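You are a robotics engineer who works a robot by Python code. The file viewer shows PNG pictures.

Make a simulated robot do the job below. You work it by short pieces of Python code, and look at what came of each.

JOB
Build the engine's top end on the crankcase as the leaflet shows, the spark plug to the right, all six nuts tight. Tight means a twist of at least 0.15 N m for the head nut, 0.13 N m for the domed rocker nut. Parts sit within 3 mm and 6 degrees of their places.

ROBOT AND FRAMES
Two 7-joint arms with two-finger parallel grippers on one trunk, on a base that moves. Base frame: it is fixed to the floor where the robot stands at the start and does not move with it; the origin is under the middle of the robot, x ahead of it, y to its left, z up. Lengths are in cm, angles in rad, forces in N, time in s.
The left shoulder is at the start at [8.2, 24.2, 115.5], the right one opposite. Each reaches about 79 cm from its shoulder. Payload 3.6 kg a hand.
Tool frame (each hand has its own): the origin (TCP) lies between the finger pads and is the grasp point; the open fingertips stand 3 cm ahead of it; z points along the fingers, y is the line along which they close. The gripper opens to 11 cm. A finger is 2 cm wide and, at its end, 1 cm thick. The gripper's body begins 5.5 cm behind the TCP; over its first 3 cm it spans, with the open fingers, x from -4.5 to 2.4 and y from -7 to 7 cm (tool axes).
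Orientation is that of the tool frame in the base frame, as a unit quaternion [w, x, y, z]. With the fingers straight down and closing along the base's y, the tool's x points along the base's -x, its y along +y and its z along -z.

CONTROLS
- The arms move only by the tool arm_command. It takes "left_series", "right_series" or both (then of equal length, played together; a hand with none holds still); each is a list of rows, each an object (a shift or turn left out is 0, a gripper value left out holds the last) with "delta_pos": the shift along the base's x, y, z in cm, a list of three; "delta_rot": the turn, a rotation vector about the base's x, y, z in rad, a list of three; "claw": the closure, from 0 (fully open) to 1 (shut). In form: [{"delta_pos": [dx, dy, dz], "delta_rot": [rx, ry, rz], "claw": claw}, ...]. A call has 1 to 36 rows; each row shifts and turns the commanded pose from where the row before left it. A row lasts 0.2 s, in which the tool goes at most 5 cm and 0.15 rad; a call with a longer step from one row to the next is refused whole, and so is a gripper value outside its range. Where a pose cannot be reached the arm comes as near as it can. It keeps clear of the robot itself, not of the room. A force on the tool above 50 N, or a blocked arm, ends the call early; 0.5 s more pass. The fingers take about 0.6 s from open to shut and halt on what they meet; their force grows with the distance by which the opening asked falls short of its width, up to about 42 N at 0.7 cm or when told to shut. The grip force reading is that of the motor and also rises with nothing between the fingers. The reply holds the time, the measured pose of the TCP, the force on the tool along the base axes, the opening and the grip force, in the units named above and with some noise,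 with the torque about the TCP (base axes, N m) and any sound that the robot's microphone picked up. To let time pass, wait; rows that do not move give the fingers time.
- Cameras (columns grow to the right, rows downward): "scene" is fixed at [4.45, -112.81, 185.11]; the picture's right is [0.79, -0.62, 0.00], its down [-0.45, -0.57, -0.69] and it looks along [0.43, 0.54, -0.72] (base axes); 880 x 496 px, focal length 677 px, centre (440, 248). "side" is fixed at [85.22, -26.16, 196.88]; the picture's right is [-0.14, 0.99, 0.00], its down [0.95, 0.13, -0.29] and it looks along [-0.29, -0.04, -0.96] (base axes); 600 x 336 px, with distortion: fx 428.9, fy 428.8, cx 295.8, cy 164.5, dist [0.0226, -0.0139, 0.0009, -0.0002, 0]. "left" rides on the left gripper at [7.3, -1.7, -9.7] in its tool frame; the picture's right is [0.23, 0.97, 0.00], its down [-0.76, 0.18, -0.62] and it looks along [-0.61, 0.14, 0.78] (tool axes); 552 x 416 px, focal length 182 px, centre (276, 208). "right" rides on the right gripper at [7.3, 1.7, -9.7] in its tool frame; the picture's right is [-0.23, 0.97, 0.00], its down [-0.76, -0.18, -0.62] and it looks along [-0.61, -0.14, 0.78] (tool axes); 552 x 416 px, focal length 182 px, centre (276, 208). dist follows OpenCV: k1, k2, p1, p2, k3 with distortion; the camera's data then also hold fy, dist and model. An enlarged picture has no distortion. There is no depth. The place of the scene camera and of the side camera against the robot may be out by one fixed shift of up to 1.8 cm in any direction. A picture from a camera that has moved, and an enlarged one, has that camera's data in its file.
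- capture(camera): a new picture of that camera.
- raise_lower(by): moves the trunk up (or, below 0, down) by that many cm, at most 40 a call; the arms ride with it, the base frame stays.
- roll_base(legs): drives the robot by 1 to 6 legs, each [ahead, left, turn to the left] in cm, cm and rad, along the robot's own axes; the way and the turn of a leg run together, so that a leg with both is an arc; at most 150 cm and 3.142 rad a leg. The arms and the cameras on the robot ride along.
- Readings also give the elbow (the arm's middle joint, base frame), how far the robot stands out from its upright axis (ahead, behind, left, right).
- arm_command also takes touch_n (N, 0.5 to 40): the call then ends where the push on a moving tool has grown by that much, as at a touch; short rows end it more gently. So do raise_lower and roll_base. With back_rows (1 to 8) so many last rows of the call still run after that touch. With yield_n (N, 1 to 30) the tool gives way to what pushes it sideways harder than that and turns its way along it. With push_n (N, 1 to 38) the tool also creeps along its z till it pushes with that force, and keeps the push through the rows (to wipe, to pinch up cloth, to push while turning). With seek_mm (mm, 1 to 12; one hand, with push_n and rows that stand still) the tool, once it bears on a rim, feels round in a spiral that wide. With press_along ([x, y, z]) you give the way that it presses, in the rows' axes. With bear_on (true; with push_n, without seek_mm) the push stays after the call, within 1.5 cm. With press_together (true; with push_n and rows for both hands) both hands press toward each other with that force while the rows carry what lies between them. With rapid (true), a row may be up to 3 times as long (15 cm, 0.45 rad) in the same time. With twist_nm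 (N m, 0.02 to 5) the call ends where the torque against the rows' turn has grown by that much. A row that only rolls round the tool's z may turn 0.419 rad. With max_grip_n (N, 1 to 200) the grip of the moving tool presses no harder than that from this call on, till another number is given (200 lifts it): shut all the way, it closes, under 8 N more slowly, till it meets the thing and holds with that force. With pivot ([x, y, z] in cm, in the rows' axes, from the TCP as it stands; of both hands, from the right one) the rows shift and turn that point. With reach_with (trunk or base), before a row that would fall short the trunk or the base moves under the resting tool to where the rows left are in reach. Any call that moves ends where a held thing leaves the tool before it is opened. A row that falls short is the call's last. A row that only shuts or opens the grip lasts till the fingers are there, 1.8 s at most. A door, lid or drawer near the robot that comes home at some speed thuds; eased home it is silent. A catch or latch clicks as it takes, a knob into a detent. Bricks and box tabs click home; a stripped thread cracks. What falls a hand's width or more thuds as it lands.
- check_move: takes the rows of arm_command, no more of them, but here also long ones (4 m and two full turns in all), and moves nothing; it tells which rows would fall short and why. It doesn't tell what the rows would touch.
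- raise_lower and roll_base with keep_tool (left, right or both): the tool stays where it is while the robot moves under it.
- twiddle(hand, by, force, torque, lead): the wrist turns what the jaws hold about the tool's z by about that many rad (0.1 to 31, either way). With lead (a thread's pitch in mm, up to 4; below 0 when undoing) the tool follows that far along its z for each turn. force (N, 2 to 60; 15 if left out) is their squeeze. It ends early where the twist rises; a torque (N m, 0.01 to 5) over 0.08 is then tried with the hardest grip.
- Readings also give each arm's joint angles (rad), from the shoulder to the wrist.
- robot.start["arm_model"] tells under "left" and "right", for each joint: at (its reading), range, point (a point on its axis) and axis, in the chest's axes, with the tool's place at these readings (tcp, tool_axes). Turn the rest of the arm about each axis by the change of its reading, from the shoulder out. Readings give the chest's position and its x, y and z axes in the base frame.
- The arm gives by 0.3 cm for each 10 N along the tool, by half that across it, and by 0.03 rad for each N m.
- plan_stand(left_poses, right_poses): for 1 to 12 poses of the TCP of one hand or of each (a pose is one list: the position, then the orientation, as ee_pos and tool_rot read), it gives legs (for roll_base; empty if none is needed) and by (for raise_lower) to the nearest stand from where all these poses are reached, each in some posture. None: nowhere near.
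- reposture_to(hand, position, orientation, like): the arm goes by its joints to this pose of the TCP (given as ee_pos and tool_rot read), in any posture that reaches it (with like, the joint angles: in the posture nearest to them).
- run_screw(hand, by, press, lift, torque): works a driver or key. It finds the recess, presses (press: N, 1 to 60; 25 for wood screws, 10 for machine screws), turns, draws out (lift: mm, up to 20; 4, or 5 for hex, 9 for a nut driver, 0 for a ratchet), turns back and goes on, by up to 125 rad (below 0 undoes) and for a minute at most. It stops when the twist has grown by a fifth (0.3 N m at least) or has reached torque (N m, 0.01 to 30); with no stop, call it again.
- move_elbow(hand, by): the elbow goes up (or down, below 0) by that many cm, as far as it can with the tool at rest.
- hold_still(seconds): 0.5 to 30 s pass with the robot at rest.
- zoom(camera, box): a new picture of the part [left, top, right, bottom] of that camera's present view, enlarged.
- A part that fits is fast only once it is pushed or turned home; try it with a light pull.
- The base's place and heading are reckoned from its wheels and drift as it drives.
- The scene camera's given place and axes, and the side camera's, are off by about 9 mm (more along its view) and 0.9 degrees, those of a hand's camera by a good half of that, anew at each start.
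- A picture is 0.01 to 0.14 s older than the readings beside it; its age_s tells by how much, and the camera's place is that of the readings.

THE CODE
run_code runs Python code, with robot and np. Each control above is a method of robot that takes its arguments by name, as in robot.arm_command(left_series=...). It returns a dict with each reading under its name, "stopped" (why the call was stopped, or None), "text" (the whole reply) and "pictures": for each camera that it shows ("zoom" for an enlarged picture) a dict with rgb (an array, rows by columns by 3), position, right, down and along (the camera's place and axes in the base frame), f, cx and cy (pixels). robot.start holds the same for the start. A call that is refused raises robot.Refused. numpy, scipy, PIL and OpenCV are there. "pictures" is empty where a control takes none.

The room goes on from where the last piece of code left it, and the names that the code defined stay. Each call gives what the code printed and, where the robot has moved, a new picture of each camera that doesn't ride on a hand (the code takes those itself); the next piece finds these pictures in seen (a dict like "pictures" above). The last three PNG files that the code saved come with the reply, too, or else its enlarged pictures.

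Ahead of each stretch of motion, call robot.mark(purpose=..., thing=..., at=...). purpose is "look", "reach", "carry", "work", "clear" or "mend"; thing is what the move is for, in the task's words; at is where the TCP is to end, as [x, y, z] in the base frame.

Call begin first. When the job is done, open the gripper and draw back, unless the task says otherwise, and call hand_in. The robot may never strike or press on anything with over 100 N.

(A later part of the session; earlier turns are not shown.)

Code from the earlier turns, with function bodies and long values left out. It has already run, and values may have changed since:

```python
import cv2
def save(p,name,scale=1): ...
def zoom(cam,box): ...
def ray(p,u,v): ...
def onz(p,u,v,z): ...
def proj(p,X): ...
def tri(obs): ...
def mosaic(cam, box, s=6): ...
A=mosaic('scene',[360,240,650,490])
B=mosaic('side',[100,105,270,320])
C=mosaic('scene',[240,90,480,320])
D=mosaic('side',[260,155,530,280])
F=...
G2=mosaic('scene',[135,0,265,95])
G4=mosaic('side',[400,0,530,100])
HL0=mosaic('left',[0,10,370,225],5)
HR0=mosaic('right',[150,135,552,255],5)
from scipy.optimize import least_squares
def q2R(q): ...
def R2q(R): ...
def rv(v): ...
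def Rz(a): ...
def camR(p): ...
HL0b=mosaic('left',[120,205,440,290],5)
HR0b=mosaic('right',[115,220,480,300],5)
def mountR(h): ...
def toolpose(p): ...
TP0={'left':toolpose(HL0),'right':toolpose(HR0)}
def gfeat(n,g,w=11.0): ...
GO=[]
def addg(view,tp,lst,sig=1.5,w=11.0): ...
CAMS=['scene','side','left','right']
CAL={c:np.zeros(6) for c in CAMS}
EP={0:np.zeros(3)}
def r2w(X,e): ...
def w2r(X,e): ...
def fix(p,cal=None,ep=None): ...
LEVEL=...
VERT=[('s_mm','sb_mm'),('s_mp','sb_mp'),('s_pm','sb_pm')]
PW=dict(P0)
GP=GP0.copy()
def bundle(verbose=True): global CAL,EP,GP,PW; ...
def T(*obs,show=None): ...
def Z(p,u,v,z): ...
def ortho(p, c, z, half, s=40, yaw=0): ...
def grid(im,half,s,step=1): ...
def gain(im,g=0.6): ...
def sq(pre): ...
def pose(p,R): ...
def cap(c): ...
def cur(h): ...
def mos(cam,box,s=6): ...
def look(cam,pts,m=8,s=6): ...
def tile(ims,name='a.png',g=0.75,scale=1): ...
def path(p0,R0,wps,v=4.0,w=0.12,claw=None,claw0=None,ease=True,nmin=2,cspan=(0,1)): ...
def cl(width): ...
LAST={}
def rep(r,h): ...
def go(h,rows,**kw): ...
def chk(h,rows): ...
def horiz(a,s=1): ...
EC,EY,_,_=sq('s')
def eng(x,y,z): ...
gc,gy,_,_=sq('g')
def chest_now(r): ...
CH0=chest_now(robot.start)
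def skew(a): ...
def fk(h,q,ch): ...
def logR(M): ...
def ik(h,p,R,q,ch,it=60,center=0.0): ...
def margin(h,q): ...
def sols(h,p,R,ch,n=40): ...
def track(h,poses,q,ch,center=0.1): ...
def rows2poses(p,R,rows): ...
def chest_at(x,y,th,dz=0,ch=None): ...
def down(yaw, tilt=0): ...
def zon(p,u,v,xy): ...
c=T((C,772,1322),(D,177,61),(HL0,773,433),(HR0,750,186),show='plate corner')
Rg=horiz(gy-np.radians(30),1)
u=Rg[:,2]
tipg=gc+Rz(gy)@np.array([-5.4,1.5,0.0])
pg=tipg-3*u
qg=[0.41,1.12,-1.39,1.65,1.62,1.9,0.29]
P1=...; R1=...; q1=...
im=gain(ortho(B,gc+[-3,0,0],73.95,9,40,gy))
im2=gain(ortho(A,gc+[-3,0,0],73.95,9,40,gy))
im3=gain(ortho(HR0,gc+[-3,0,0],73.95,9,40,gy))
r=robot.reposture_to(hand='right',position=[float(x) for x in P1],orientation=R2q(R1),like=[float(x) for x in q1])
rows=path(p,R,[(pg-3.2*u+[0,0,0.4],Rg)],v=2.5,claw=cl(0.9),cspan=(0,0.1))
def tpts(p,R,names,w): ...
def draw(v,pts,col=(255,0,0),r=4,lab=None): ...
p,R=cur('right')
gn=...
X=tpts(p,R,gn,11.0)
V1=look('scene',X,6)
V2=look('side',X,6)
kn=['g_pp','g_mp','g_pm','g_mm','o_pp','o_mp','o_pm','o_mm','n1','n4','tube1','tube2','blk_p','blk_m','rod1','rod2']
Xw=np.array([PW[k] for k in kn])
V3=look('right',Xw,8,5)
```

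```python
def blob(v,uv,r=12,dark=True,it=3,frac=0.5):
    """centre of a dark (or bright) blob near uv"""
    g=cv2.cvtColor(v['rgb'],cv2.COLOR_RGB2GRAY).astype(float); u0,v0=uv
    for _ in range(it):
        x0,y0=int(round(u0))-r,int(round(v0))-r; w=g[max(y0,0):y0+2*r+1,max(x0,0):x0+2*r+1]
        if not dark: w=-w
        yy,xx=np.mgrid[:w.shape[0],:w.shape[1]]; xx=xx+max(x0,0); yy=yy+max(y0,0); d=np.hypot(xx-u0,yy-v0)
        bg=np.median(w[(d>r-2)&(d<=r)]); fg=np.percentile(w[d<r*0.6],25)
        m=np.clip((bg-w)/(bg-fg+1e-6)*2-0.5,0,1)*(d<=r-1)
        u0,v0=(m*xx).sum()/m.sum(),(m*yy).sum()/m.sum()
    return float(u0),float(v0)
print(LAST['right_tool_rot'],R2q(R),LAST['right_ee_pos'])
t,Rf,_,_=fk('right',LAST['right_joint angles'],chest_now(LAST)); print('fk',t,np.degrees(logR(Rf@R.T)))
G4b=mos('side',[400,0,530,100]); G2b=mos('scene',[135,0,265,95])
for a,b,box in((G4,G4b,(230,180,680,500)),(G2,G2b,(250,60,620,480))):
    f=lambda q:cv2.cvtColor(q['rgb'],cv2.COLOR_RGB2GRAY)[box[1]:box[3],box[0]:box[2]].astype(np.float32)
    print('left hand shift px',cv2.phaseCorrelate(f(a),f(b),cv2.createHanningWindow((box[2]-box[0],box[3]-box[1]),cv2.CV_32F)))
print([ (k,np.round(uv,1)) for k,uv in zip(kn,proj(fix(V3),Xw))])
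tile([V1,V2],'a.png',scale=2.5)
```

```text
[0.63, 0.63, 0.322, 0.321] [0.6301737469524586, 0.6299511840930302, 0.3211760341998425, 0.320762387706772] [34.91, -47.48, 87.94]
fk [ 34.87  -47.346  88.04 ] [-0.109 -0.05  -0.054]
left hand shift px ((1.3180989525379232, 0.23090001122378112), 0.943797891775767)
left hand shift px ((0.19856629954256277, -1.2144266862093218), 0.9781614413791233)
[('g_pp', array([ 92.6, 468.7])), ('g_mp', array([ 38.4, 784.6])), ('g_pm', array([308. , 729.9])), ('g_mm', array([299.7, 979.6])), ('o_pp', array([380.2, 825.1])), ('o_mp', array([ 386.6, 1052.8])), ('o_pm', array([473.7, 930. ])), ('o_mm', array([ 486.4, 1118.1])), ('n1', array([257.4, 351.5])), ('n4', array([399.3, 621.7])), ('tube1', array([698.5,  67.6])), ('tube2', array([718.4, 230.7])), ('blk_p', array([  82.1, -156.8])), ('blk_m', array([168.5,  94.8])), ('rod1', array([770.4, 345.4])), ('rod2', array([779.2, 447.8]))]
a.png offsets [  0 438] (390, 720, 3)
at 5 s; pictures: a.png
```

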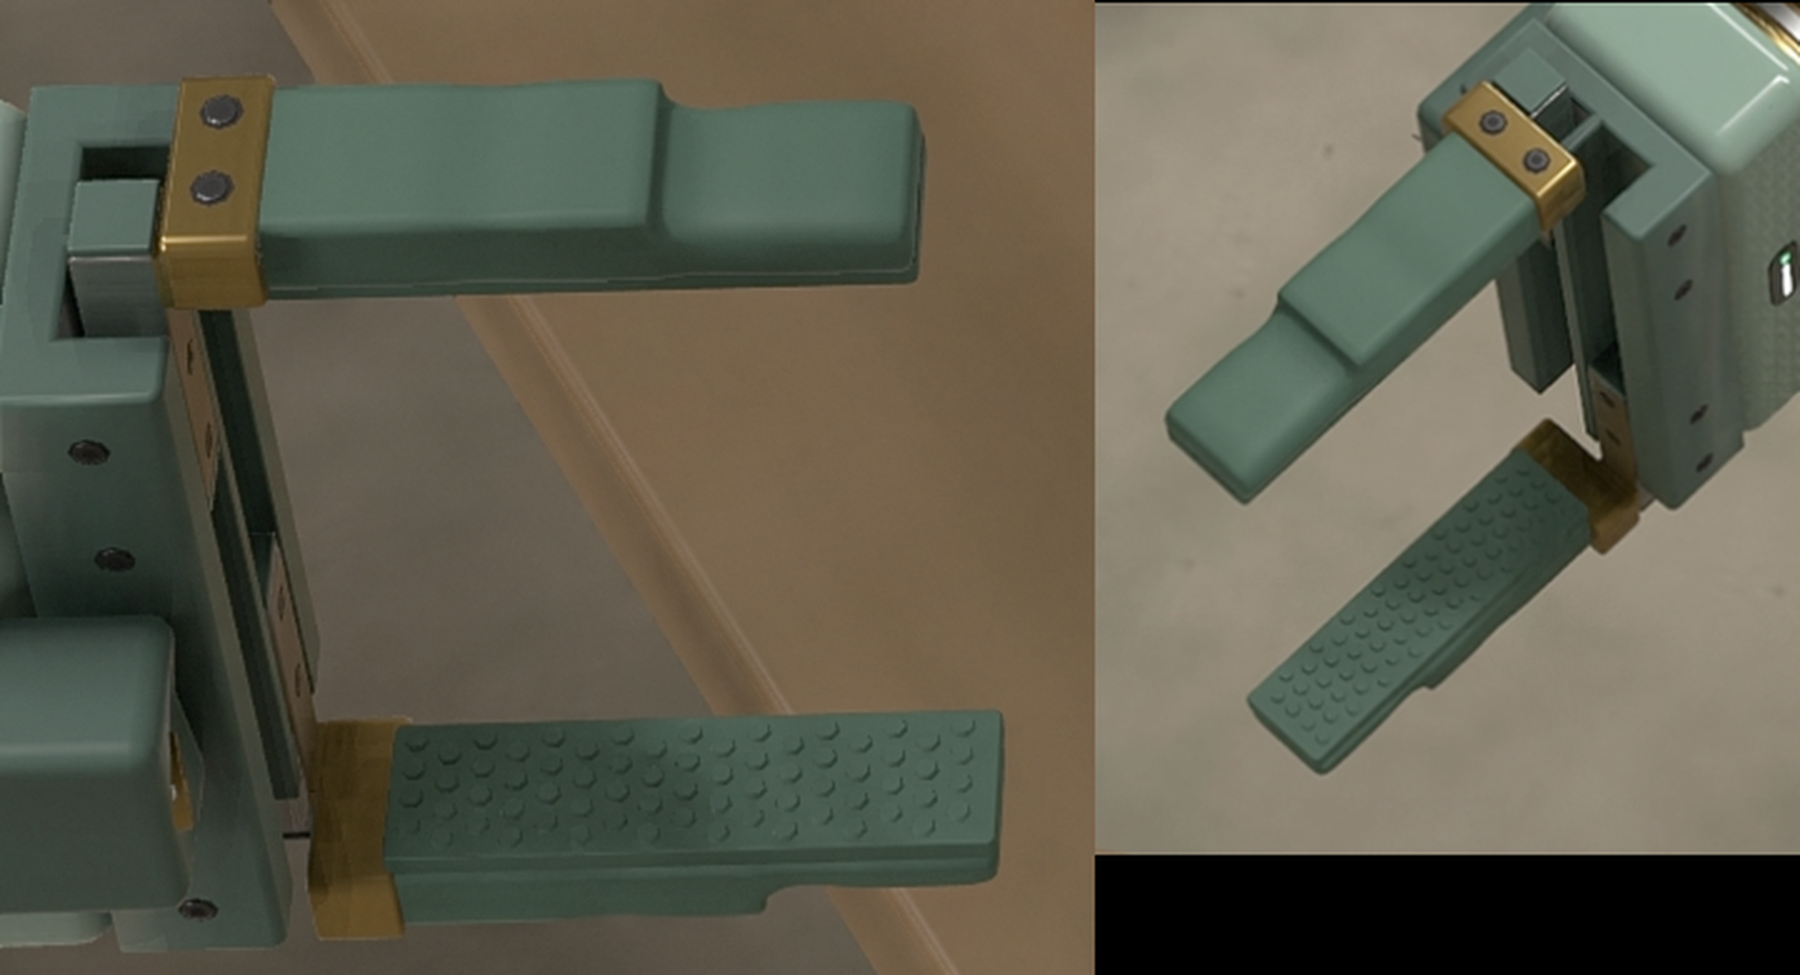

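```python
def us(U,V,s,off=0): return ((U+.5)/s-.5-off,(V+.5)/s-.5)
tp1=toolpose(V3)
addg(V1,tp1,[(n,)+us(U,V,2.5) for n,U,V in[(('gb',1,1),220,110),(('gb',-1,1),211,186),(('sc',-1,2),89,451),(('sc',-1,1),114,559),(('sc',-1,-2),197,909),(('tip',1,-1),1000,712),(('tip',-1,-1),996,840)]],1.0)
addg(V2,tp1,[(n,)+us(U,V,2.5,438) for n,U,V in[(('gb',-1,1),1493,121),(('gb',1,1),1535,160),(('sc',1,2),1677,236),(('sc',1,1),1683,289),(('sc',1,-1),1698,413),(('sc',1,-2),1704,461),(('tip',-1,-1),1248,699),(('tip',1,-1),1321,768)]],1.0)
V3['sig']=1.5
for k,uv in {'g_pp':(90,451),'g_mp':(35,767),'g_pm':(307,717),'o_pp':(379,813),'o_mp':(387,1043),'o_pm':(475,921),'o_mm':(488,1109),'n1':(259,336),'n2':(319,470),'n3':(362,547),'n4':(400,610),'blk_m':(165,68),'tube1':(701,52),'tube2':(721,215)}.items(): F[k].append((V3,)+uv)
F['b_pm']=[o for o in F['b_pm']]
F['tray_mp']=[o for o in F['tray_mp'] if o[0] is not HL0]
# per-pose offsets: views and gripper sightings carry a pose key
HL0['pk']=HL0b['pk']='L0'; HR0['pk']=HR0b['pk']='R0'; V3['pk']='R1'
POSE={'L0':TP0['left'],'R0':TP0['right'],'R1':tp1}; POFF={k:np.zeros(6) for k in POSE}; PEP={k:0 for k in POSE}
GO=[(v,[k for k in POSE if POSE[k] is tp][0],n,a,b,s_,w) for v,tp,n,a,b,s_,w in GO]
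def addg(view,pk,lst,sig=1.0,w=11.0):
    for n,u_,v_ in lst: GO.append((view,pk,n,u_,v_,sig*(3 if n[0]=='tip' else 1),w))
def fix(p,cal=None,ep=None,po=None):
    cal=cal or CAL; ep=ep or EP; po=po or POFF
    if '_R' not in p: p['_R']=camR(p)
    c=cal[p['cam']]; R0=p['_R']; R=R0@rv(c[3:]); t=np.array(p['position'])+R0@c[:3]
    if p['cam'] in('left','right'):
        if p.get('pk') in po:
            o=po[p['pk']]; t0=POSE[p['pk']][0]; dR=rv(o[3:]); t=t0+dR@(t-t0)+o[:3]; R=dR@R
        e=ep[p['ep']]; R=Rz(e[2])@R; t=r2w(t,e)
    q={k:p[k] for k in('f','cx','cy','rgb','fy','dist') if k in p}
    q.update(position=t,right=R[:,0],down=R[:,1],along=R[:,2]); return q
PSIG=[0.1,0.0015]
def bundle(verbose=True):
    global CAL,PW,GP,EP,POFF
    names=[k for k in F if len(F[k])>=2]
    for k in names:
        if k not in PW: PW[k]=tri([(fix(p),u,v) for p,u,v in F[k]])[0]
    eps=[e for e in EP if e!=0]; pks=list(POFF)
    x0=np.concatenate([np.concatenate([CAL[c] for c in CAMS]),GP]+[EP[e] for e in eps]+[POFF[k] for k in pks]+[PW[k] for k in names])
    n1=24+len(GP)+3*len(eps); n0=n1+6*len(pks)
    views={}
    for i,k in enumerate(names):
        for p,u,v in F[k]: views.setdefault(id(p),(p,[],[]));views[id(p)][1].append(i);views[id(p)][2].append((u,v))
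    ix={k:i for i,k in enumerate(names)}
    def un(x):
        cal={c:x[6*i:6*i+6] for i,c in enumerate(CAMS)}; g=x[24:24+len(GP)]
        ep={0:np.zeros(3)}; ep.update({e:x[24+len(GP)+3*i:24+len(GP)+3*i+3] for i,e in enumerate(eps)})
        return cal,g,ep,{k:x[n1+6*i:n1+6*i+6] for i,k in enumerate(pks)},x[n0:].reshape(-1,3)
    def res(x,lab=None):
        cal,g,ep,po,X=un(x); r=[]; fx={}
        def FX(p):
            if id(p) not in fx: fx[id(p)]=fix(p,cal,ep,po)
            return fx[id(p)]
        for p,ii,uv in views.values():
            d=(proj(FX(p),X[ii])-np.array(uv))/p.get('sig',1.0); r.append(d.ravel())
            if lab is not None: lab+= [(p.get('pk',p['cam']),names[i],d[j].round(1)) for j,i in enumerate(ii)]
        TPs={}
        for k in pks:
            e=ep[PEP[k]]; TPs[k]=(r2w(POSE[k][0]+po[k][:3],e),Rz(e[2])@rv(po[k][3:])@POSE[k][1])
        for view,pk,n,u,v,s,w in GO:
            tp=TPs[pk]; d=(proj(FX(view),tp[0]+tp[1]@gfeat(n,g,w))-[u,v])/s; r.append(d)
            if lab is not None: lab.append((view['cam'],pk,n,d.round(1)))
        for L_ in LEVEL:
            z=X[[ix[k] for k in L_ if k in ix],2]; r.append((z-z.mean())/0.02)
        for a,b in VERT: r.append((X[ix[a],:2]-X[ix[b],:2])/0.05)
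        for c in CAMS:
            s=(1.3,0.012) if c in('scene','side') else (0.35,0.007)
            r.append(cal[c][:3]/s[0]); r.append(cal[c][3:]/s[1])
        for e in eps: r.append(ep[e]/np.array([2,2,0.05]))
        for k in pks: r.append(po[k][:3]/PSIG[0]); r.append(po[k][3:]/PSIG[1])
        return np.concatenate(r)
    s=least_squares(res,x0,loss='soft_l1',f_scale=1.5,x_scale='jac',max_nfev=15)
    cal,g,ep,po,X=un(s.x); CAL={c:cal[c].copy() for c in cal}; GP=g.copy(); EP={e:ep[e].copy() for e in ep}; POFF={k:po[k].copy() for k in po}
    PW.update({k:X[i].copy() for k,i in ix.items()})
    lab=[]; r=res(s.x,lab)
    if verbose:
        print('rms',np.sqrt((r**2).mean()).round(3),'cost',round(s.cost,1))
        for c in CAMS: print(c,CAL[c][:3],np.degrees(CAL[c][3:]))
        for k in POFF: print(k,POFF[k][:3],np.degrees(POFF[k][3:]))
        print('grip',GP,'ep',EP); print([l for l in lab if np.abs(l[-1]).max()>2.2])
    return s
for PSIG in([0.01,0.0003],[0.15,0.002]):
    s=bundle()
    for p_ in('g','s'): print(p_,sq(p_))
```

```text
rms 0.602 cost 90.2
scene [ 0.371  0.369 -1.996] [ 0.593  0.471 -0.322]
side [-0.954  0.045 -0.169] [-0.154 -0.167  0.2  ]
left [-0.298  0.411 -0.638] [-0.529  0.426 -0.017]
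right [-0.207  0.391  0.181] [ 0.182 -0.074  0.693]
L0 [-0.002 -0.003  0.003] [ 0.002 -0.002 -0.001]
R0 [-0.004  0.021 -0.004] [-0.002  0.003  0.002]
R1 [-0.013 -0.013  0.   ] [ 0.003 -0.005  0.004]
grip [ 2.292  4.573  2.51  -6.315  0.545  1.62  -4.794  0.955] ep {0: array([0., 0., 0.])}
[('L0', 'n1', array([-2.4,  2.3]))]
g (array([ 46.82 , -54.112,  76.266]), np.float64(-0.10876969639033472), np.float64(9.14480882068124), np.float64(9.148954550265989))
s (array([ 65.044, -24.758, 104.059]), np.float64(-0.10843246386342494), np.float64(9.149746459900712), np.float64(9.148728256820476))
rms 0.539 cost 72.6
scene [ 0.439  0.057 -1.473] [ 0.457  0.377 -0.341]
side [-0.768  0.122  0.348] [-0.057 -0.247  0.133]
left [-0.307  0.416 -0.58 ] [-0.39   0.496 -0.067]
right [-0.201  0.387  0.222] [ 0.25  -0.168  0.583]
L0 [-0.028 -0.13  -0.072] [-0.01  -0.03   0.005]
R0 [ 0.084  0.129 -0.041] [0.012 0.029 0.022]
R1 [-0.05   0.023  0.117] [-0.014 -0.012 -0.014]
grip [ 2.288  4.556  2.501 -6.282  0.542  1.595 -4.757  0.954] ep {0: array([0., 0., 0.])}
[('L0', 'n1', array([-2.4,  2.3]))]
g (array([ 46.74 , -54.018,  76.386]), np.float64(-0.1072551350348524), np.float64(9.104842374422445), np.float64(9.110901942835726))
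s (array([ 64.886, -24.749, 104.01 ]), np.float64(-0.10701828256842993), np.float64(9.109195803100777), np.float64(9.10862146814373))
at 5 s; pictures: none, as the robot has not moved
```

```python
PSIG=[0.04,0.0007]; s=bundle(False)
gc,gy,_,_=sq('g'); EC,EY,_,_=sq('s'); print(gc,gy,EC,EY)
Rg=horiz(gy-np.radians(30),1); u=Rg[:,2]; tipg=gc+Rz(gy)@np.array([-5.4,1.5,0.0]); pg=tipg-3*u
p,R=cur('right')
rows=path(p,R,[(pg-3.2*u+[0,0,0.3],Rg)],v=2.5,claw=cl(0.9),cspan=(0,0.1))
r=go('right',rows)
p,R=cur('right'); print('cam-derived',p,'target',pg-3.2*u+[0,0,0.3],np.degrees(logR(R@Rg.T)),LAST['chest position'])
Xw=np.array([PW[k] for k in('g_pp','g_mp','g_pm','g_mm')]); X=tpts(p,R,[('tip',a,b) for a in(1,-1) for b in(1,-1)],0.9)
V4=look('right',np.vstack([Xw,X]),30,5); V5=look('scene',np.vstack([Xw,X,p-9*u]),12)
tile([draw(V4,np.vstack([Xw,X]),r=3),draw(V5,np.vstack([Xw,X]),r=3)])
```

```text
[ 46.807 -54.112  76.248] -0.10744773826094416 [ 65.022 -24.732 104.006] -0.10719379049684093
t 7.0 stopped None | pos [36.66, -48.48, 76.66] F [0.1, 0.1, 0.2] M [-0.01, -0.03, 0.03] w 0.94 0.0 j [0.276, 1.127, -1.281, 1.745, 1.529, 1.972, 0.194] elbow [10.73, -51.05, 99.89]
   > right joints allow a turn about the tool's z of: [2.793, -3.142]
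cam-derived [ 36.503 -48.411  76.614] target [ 36.593 -48.384  76.548] [-0.045  0.044  0.117] [6.21, 0.02, 115.96]
a.png offsets [  0 455] (950, 1451, 3)
at 7 s; pictures: scene, side, a.png
```

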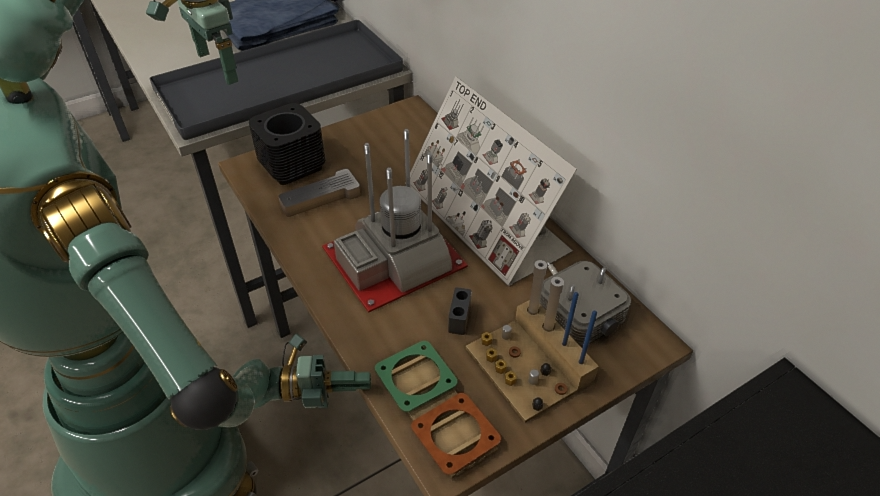

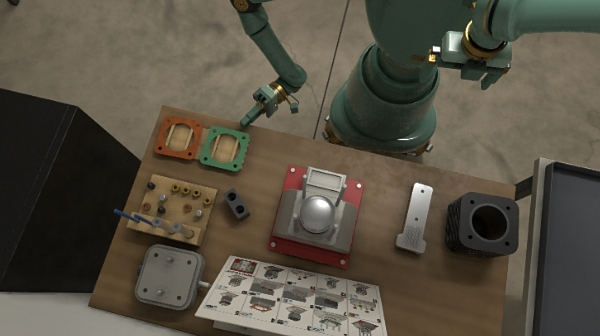

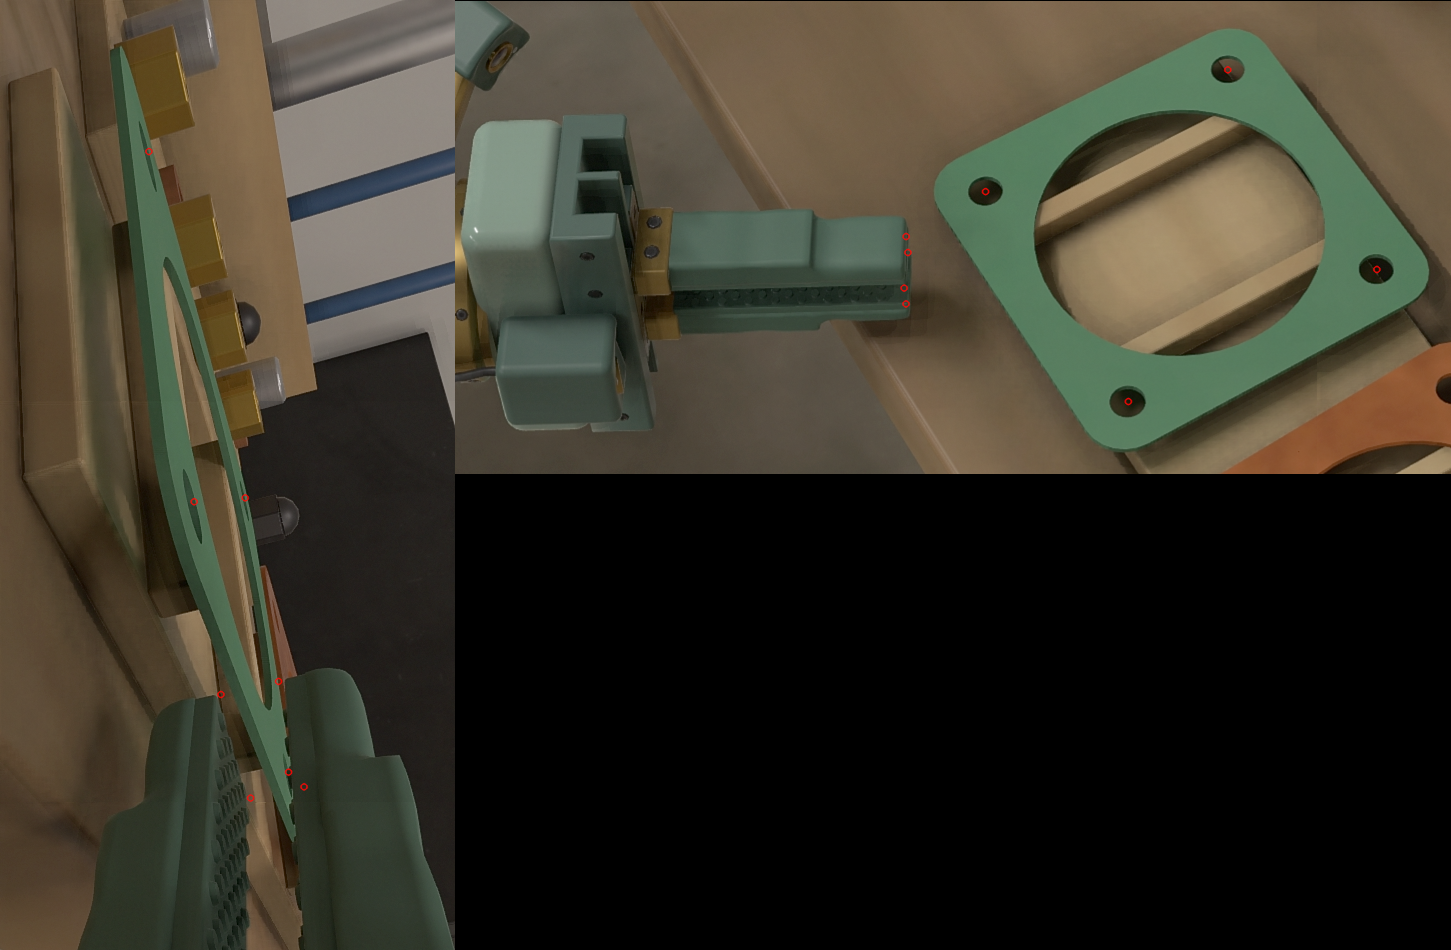

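```python
tipg=gc+Rz(gy)@np.array([-5.45,1.4,0.05]); pg=tipg-3*u
p,R=cur('right')
rows=path(p,R,[(pg-1.8*u,Rg),(pg,Rg)],v=1.0)
r=go('right',rows,touch_n=4)
p,R=cur('right'); print(p,pg)
if r['stopped'] is None:
    r=go('right',[{'claw':1.0}],max_grip_n=15)
p,R=cur('right'); print(p)
X=tpts(p,R,[('tip',a,b) for a in(1,-1) for b in(1,-1)],0.2)
V4=look('right',np.vstack([Xw,X]),30,5); V5=look('scene',np.vstack([Xw,X]),12)
tile([draw(V4,np.vstack([Xw,X]),r=3),draw(V5,np.vstack([Xw,X]),r=3)],scale=0.8)
```

```text
t 8.8 stopped None | pos [39.13, -50.52, 76.3] F [-1.3, 1.4, -1.9] M [-0.01, 0.08, 0.01] w 0.91 0.8 j [0.33, 1.121, -1.272, 1.662, 1.621, 1.847, 0.283] elbow [11.32, -51.09, 99.86]
   > right joints allow a turn about the tool's z of: [2.618, -3.142]
[ 39.154 -50.38   76.331] [ 39.116 -50.366  76.298]
t 9.5 stopped None | pos [39.31, -50.46, 76.22] F [0.9, -0.1, -0.8] M [0.02, 0.04, -0.01] w 0.1 41.9 j [0.332, 1.117, -1.271, 1.658, 1.621, 1.85, 0.284] elbow [11.71, -50.95, 99.67]
   > right joints allow a turn about the tool's z of: [2.618, -3.142]
[ 39.203 -50.367  76.271]
a.png offsets [  0 465] (1005, 1005, 3)
at 9 s; pictures: scene, side, a.png
```

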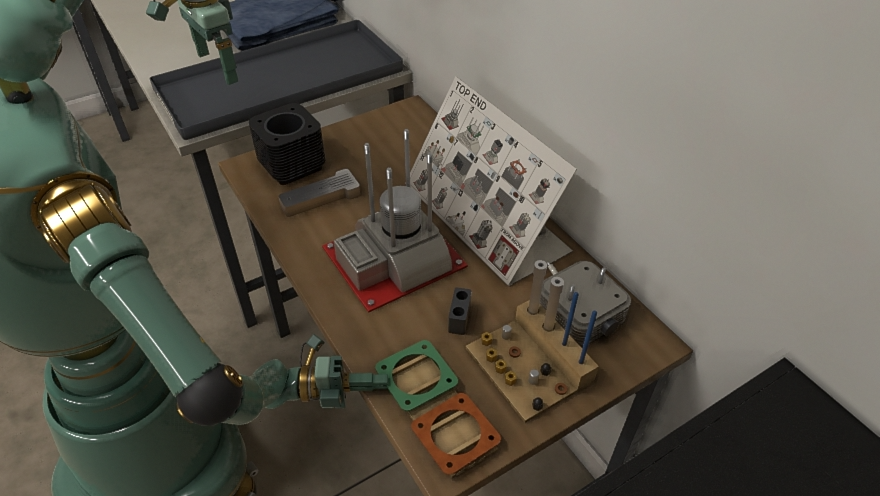

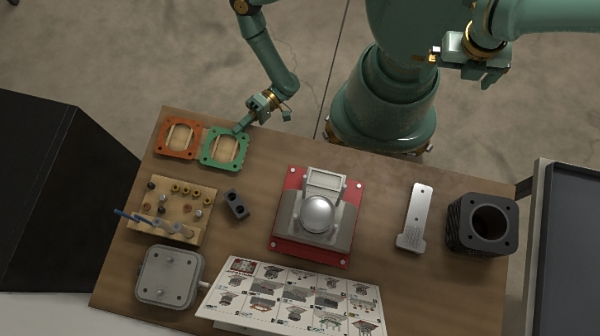

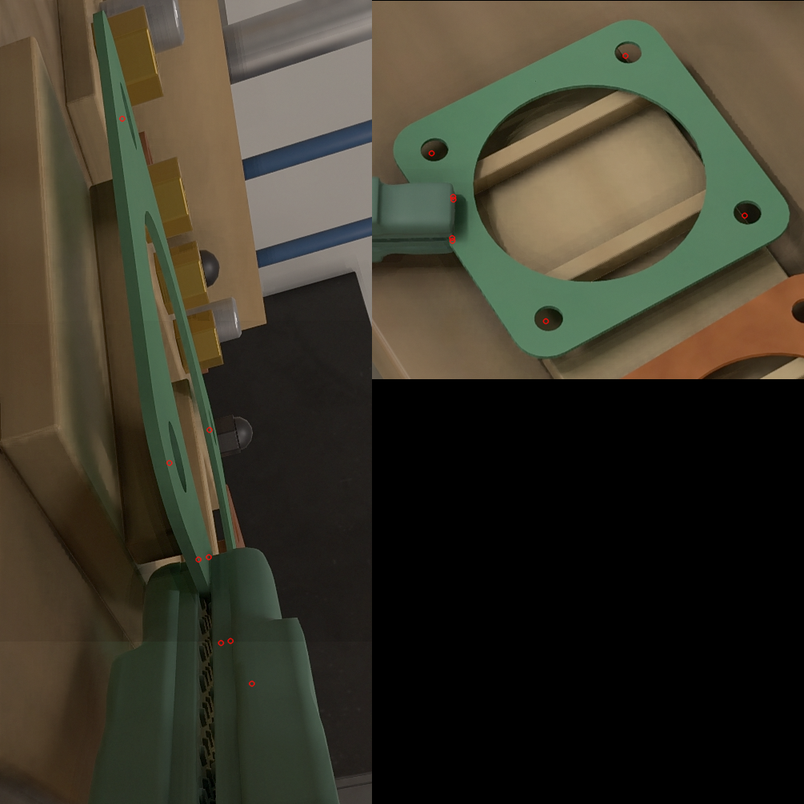

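```python
p,R=cur('right')
def rel(p,R,c,Ro): return R.T@(np.array(c)-p),R.T@Ro
def tool_for(rl,c,Ro):
    R=Ro@rl[1].T; return np.array(c)-R@rl[0],R
rl=rel(p,R,gc+[0.08,0,0.1],Rz(gy))
pT,RT=tool_for(rl,eng(0,0,105.5),Rz(EY+np.pi/2))
Rmid=Rz(np.radians(35))@R
wps=[(p+[0,0,4],R),(p+[1,2,20],Rz(np.radians(15))@R),(p+[8,7,31],Rz(np.radians(50))@R),(pT+[-1.5,-1,1.5],Rz(-0.08)@RT),(pT,RT)]
rows=path(p,R,wps,v=3.6,w=0.13)
ps=rows2poses(p,R,rows)
cor=np.array([[a,b,0] for a in(6.2,0,-6.2) for b in(6.2,0,-6.2)]); S=np.array([PW[k] for k in('s_mm','s_mp','s_pm','s_pp')])
for pp_,RR in ps[::2]:
    c=pp_+RR@rl[0]; print(c.round(1),np.linalg.norm(c[:2]-S[:,:2],axis=1).min().round(1),end=' | ')
qs,es,El=track('right',ps,LAST['right_joint angles'],chest_now(LAST),0.03); print(es.max(),qs[-1])
rows2=path(pT,RT,[(pT-[0,0,21.3],RT)],v=4,ease=False)
chk('right',rows+rows2)
```

```text
[ 46.9 -54.1  77.8] 28.5 | [ 47.2 -53.5  84.1] 27.8 | [ 47.8 -51.8  91. ] 26.0 | [ 48.9 -49.2  97.6] 23.2 | [ 51.4 -45.3 103.6] 18.6 | [ 54.5 -40.8 107.2] 13.2 | [ 57.9 -35.4 107.3] 6.9 | [ 61.9 -29.4 107.2] 2.0 | [ 64.6 -25.3 106.4] 5.8 | 17.27859937871293 [ 0.156  1.514 -0.29   2.006  0.604  0.456  2.05 ]
24 every row is in reach
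at 9 s; pictures: scene, side
```

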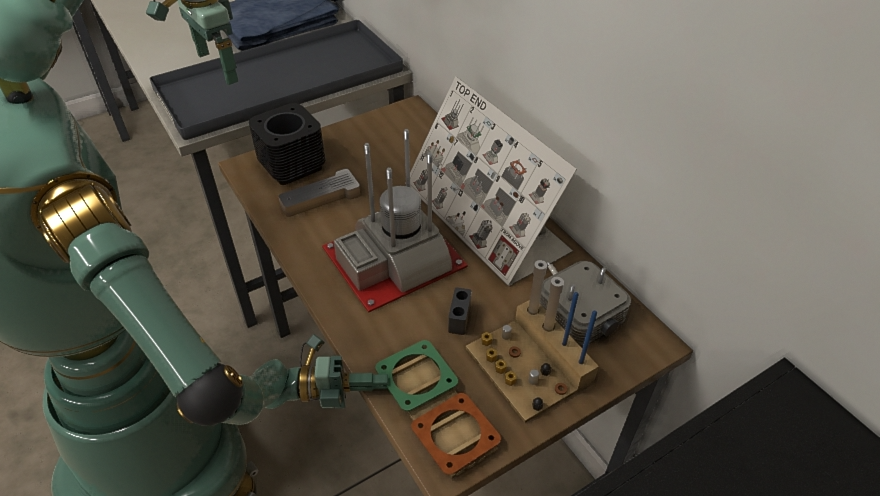

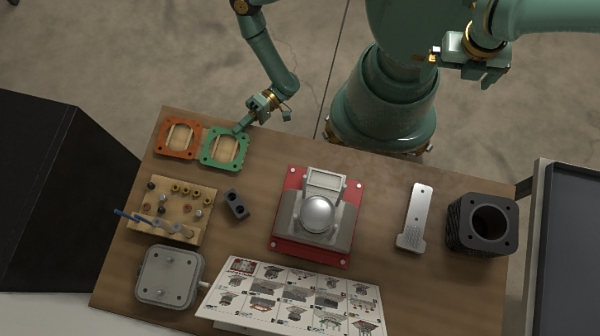

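```python
def tf(c,yaw): return tool_for(rl,c,Rz(yaw))
c0=gc+[0.08,0,0.1]
wps=[tf(c0+[0,0,3.5],gy),tf([50,-52,92],gy+0.55),tf([55.5,-43,106.5],gy+1.15),tf(eng(-1,-2,107),EY+np.pi/2-0.06),(pT,RT)]
rows=path(p,R,wps,v=3.8,w=0.135)
ps=rows2poses(p,R,rows)
for pp_,RR in ps[::2]:
    c=pp_+RR@rl[0]; print(c.round(1),np.linalg.norm(c[:2]-S[:,:2],axis=1).min().round(1),end=' | ')
qs,es,El=track('right',ps,LAST['right_joint angles'],chest_now(LAST),0.03); print(es.max(),qs[-1],qs[:,3].max())
t=robot.check_move(right_series=rows+rows2)['text']; print(t)
if es.max()<0.2 and t.startswith('every'):
    robot.mark(purpose='carry',thing='green base gasket',at=[float(x) for x in pT-[0,0,21.3]])
    r=go('right',rows)
    p,R=cur('right'); print(p,pT,np.degrees(logR(R@RT.T)))
    c=p+R@rl[0]; Hs=np.array([c+R@rl[1]@np.array([a,b,0])*4.565 for a in(1,-1) for b in(1,-1)])
    V1=look('scene',np.vstack([Hs,S]),10); V2=look('side',np.vstack([Hs,S]),10); V3=look('right',np.vstack([Hs,S]),12,5)
    tile([draw(V1,Hs,r=2),draw(V2,Hs,r=2),draw(V3,Hs,r=2)],scale=1.3)
```

```text
[ 46.9 -54.1  77.8] 28.5 | [ 47.6 -53.4  83.6] 27.5 | [ 49.2 -52.8  89. ] 26.3 | [ 50.8 -50.8  95.1] 23.9 | [ 52.8 -47.7 101.7] 20.3 | [ 55.3 -43.5 106.4] 15.4 | [ 58.7 -37.2 106.8] 8.5 | [ 61.8 -30.5 107. ] 2.5 | [ 64.5 -25.5 106.3] 5.7 | 7.589277663669109e-07 [-0.93   2.178  0.449  1.432  0.696  1.126  2.013] 1.9469203623625277
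every row is in reach
t 13.8 stopped None | pos [61.33, -32.79, 105.34] F [0.3, 0.4, -0.3] M [-0.02, -0.01, -0.01] w 0.1 41.8 j [0.988, 1.105, -0.81, 1.429, -0.555, 0.862, 2.932] elbow [20.97, -51.07, 106.24]
   > right joints allow a turn about the tool's z of: [0.873, -6.109]
[ 61.195 -32.765 105.414] [ 61.278 -32.417 105.423] [ 0.014 -0.255  0.141]
a.png offsets [  0 498 924] (825, 1289, 3)
at 14 s; pictures: scene, side, a.png
```

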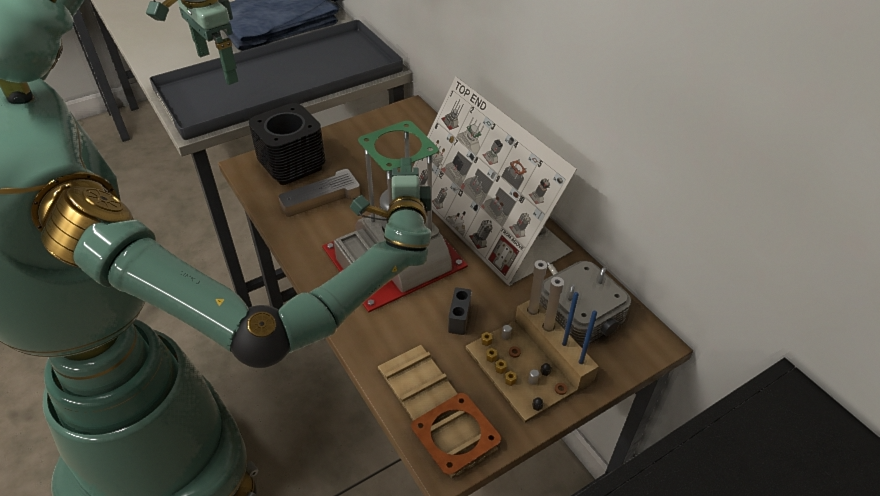

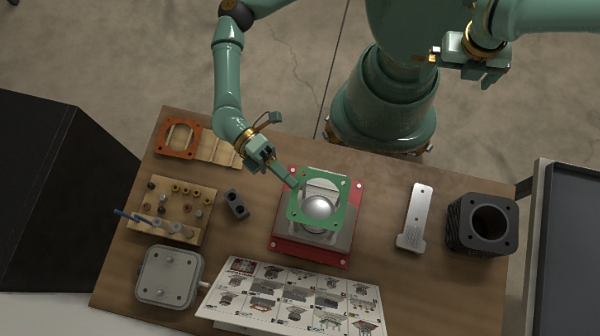

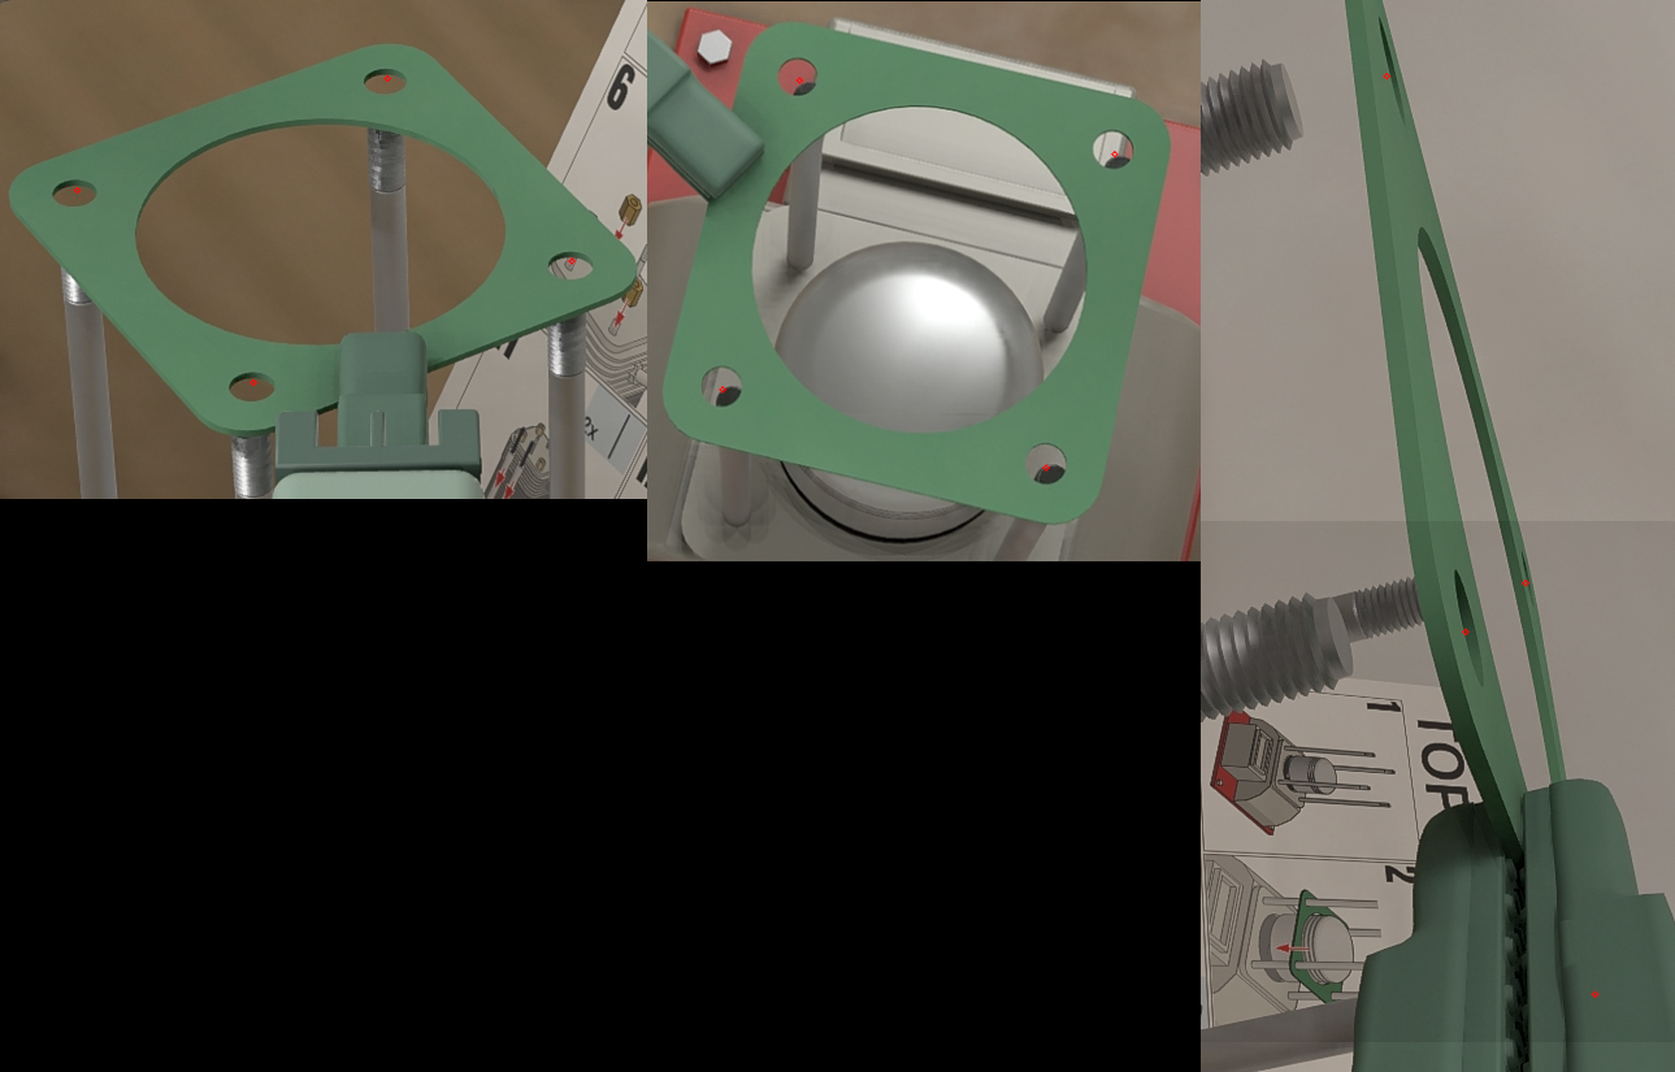

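```python
def kabsch(M,X):
    M=np.array(M,float);X=np.array(X,float); m,x=M.mean(0),X.mean(0); U,_,Vt=np.linalg.svd((X-x).T@(M-m)); R=U@np.diag([1,1,np.linalg.det(U@Vt)])@Vt
    c=x-R@m; return c,R,np.linalg.norm(M@R.T+c-X,axis=1)
SP=4.567
def fitobj(obs,c0,R0,sig=None):
    """obs: (view,model point,u,v)"""
    fx={id(o[0]):fix(o[0]) for o in obs}
    def res(x):
        R=rv(x[3:])@R0; r=[proj(fx[id(v)],c0+x[:3]+R@np.array(m,float))-[a,b] for v,m,a,b in obs]
        if sig is not None: r.append(x/np.array(sig))
        return np.concatenate(r)
    s=least_squares(res,np.zeros(6),loss='soft_l1'); print('fit resid',np.abs(s.fun).max().round(1),np.sqrt((s.fun**2).mean()).round(2))
    return c0+s.x[:3],rv(s.x[3:])@R0
def report(c,Ro,z=None):
    d=Rz(-EY)@(c-eng(0,0,0)); a=np.degrees(logR(Rz(-EY)@Ro)); print('in engine frame',d.round(3),'rot deg',a.round(2))
MM,MP,PM,PP=[-SP,-SP,0],[-SP,SP,0],[SP,-SP,0],[SP,SP,0]
obs=[(V1,m)+us(a,b,1.3) for m,a,b in((PP,385,81),(MP,74,193),(MM,251,387),(PM,570,266))]+[(V2,m)+us(a,b,1.3,498) for m,a,b in((MM,797,77),(MP,1113,149),(PM,721,386),(PP,1046,463))]
c,Ro=fitobj(obs,eng(0,0,105.5),Rz(EY)); report(c,Ro)
obs=[(o[0],m,o[1],o[2]) for k,m in(('s_mm',MM),('s_mp',MP),('s_pm',PM),('s_pp',PP)) for o in F[k] if o[0]['cam'] in('scene','side')]
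cs,Rs=fitobj(obs,eng(0,0,104),Rz(EY)); report(cs,Rs)
print(T((V3,)+us(1291,102,1.3,924),(C,761,326),show='stud mp'),PW['s_mp']); print(T((V3,)+us(1335,637,1.3,924),(C,895,474),(D,268,128),show='stud mm'),PW['s_mm'])
print(LAST['chest position'],LAST['chest axes'],LAST['robot x, y, heading'])
print([ (k,np.round(PW[k],2)) for k in('sb_mm','sb_mp','sb_pm')])
```

```text
fit resid 0.7 0.26
in engine frame [ -0.171  -0.417 105.472] rot deg [ 0.45 -0.1   0.29]
fit resid 1.4 0.52
in engine frame [ -0.006  -0.017 104.022] rot deg [0.04 0.01 0.04]
stud mp [ 60.86 -19.93 104.19] [0.02 0.02]
[ 60.86  -19.929 104.192] [ 60.971 -19.702 104.006]
stud mm [ 59.95 -28.84 104.11] [0.06 0.05 0.02]
[ 59.946 -28.836 104.108] [ 59.977 -28.797 104.005]
[6.31, -0.02, 115.9] [[0.9845, 0.0001, -0.1753], [-0.0001, 1.0, 0.0002], [0.1753, -0.0002, 0.9845]] [-0.14, 0.28, 0.0]
[('sb_mm', array([ 59.98, -28.76,  82.95])), ('sb_mp', array([ 60.99, -19.67,  82.95])), ('sb_pm', array([ 69.11, -29.76,  82.92]))]
at 14 s; pictures: none, as the robot has not moved
```

```python
p,R=cur('right'); rl=rel(p,R,c,Ro)
pT,RT=tool_for(rl,eng(0,0,104.65),Rz(EY))
r=go('right',path(p,R,[(pT,RT)],v=1.0))
p,R=cur('right'); report(p+R@rl[0],R@rl[1])
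Hs=np.array([p+R@rl[0]+R@rl[1]@np.array(m) for m in(MM,MP,PM,PP)])
V1=look('scene',Hs,8); V2=look('side',Hs,8)
tile([draw(V1,Hs,r=1),draw(V2,Hs,r=1)],scale=1.6)
```

```text
t 14.7 stopped None | pos [61.41, -32.26, 104.76] F [0.6, -0.5, -0.7] M [0.0, 0.02, 0.05] w 0.1 41.3 j [0.981, 1.096, -0.817, 1.442, -0.555, 0.829, 2.937] elbow [21.37, -50.76, 105.75]
   > right joints allow a turn about the tool's z of: [0.873, -6.109]
in engine frame [  0.045   0.077 104.624] rot deg [ 0.02  0.33 -0.24]
a.png offsets [  0 474] (396, 870, 3)
at 15 s; pictures: scene, side, a.png
```

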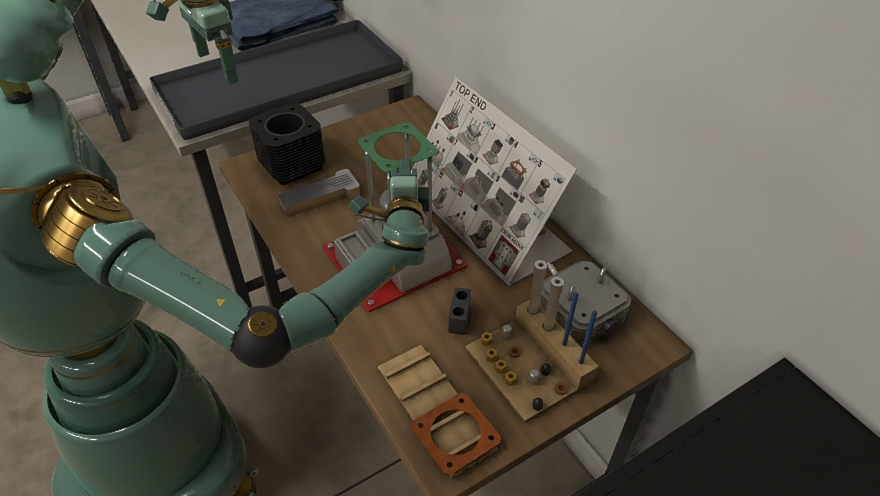

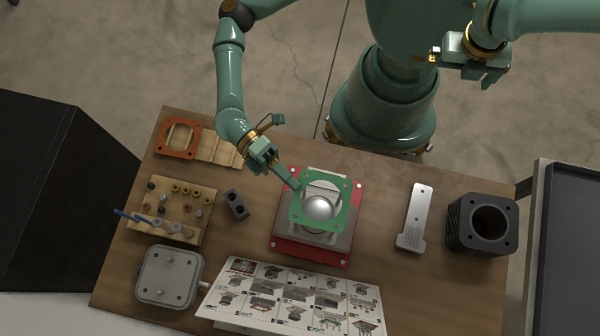

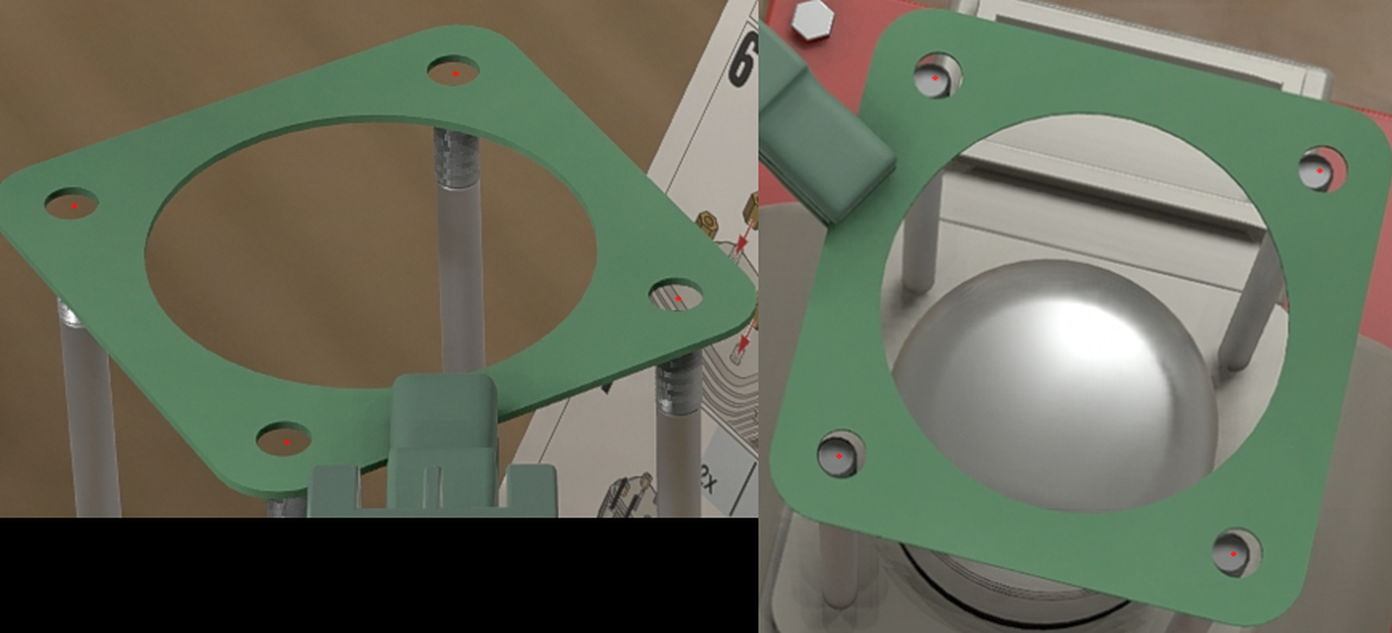

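```python
obs=[(V1,m)+us(a,b,1.6) for m,a,b in((PP,453,71),(MP,71,204),(MM,284,439),(PM,675,295))]+[(V2,m)+us(a,b,1.6,474) for m,a,b in((MM,939,75),(MP,1323,169),(PM,841,454),(PP,1237,552))]
c,Ro=fitobj(obs,eng(0,0,104.6),Rz(EY)); report(c,Ro)
p,R=cur('right'); rl=rel(p,R,c,Ro)
d=eng(0,0,0)-c; d[2]=0; dy=-logR(Rz(-EY)@Ro)[2]
pA,RA=tool_for(rl,eng(0,0,104.4),Rz(dy*0.7)@Ro)
rows=path(p,R,[(pA,RA)],v=1,ease=False,nmin=1)+[{'delta_pos':[0,0,-0.3]}]*3+[{'delta_pos':[0,0,-0.5]}]*3
r=go('right',rows,touch_n=3)
p,R=cur('right'); report(p+R@rl[0],R@rl[1])
Hs=np.array([p+R@rl[0]+R@rl[1]@np.array(m) for m in(MM,MP,PM,PP)])
V1=look('scene',Hs,8); V2=look('side',Hs,8)
tile([draw(V1,Hs,r=1),draw(V2,Hs,r=1)],scale=1.3)
```

```text
fit resid 0.7 0.39
in engine frame [  0.004   0.137 104.67 ] rot deg [-0.21  0.22 -0.29]
t 16.6 stopped stopped in row 7 (right hand): the force on the tool changed by as much as was asked; the commanded pose now lies on the row's line, as far along as the tool got | pos [61.59, -32.34, 103.0] F [-0.9, -0.2, 1.1] M [-0.02, 0.0, 0.03] w 0.1 41.9 j [0.953, 1.077, -0.812, 1.41, -0.546, 0.85, 2.885] elbow [21.64, -50.73, 104.94]
   > right joints allow a turn about the tool's z of: [0.873, -6.109]
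   > stopped in row 7 (right hand): the force on the tool changed by as much as was asked; the commanded pose now lies on the row's line, as far along as the tool got
in engine frame [  0.148   0.052 103.01 ] rot deg [-0.2   0.15 -0.25]
a.png offsets [  0 468] (390, 858, 3)
at 17 s; pictures: scene, side, a.png
```

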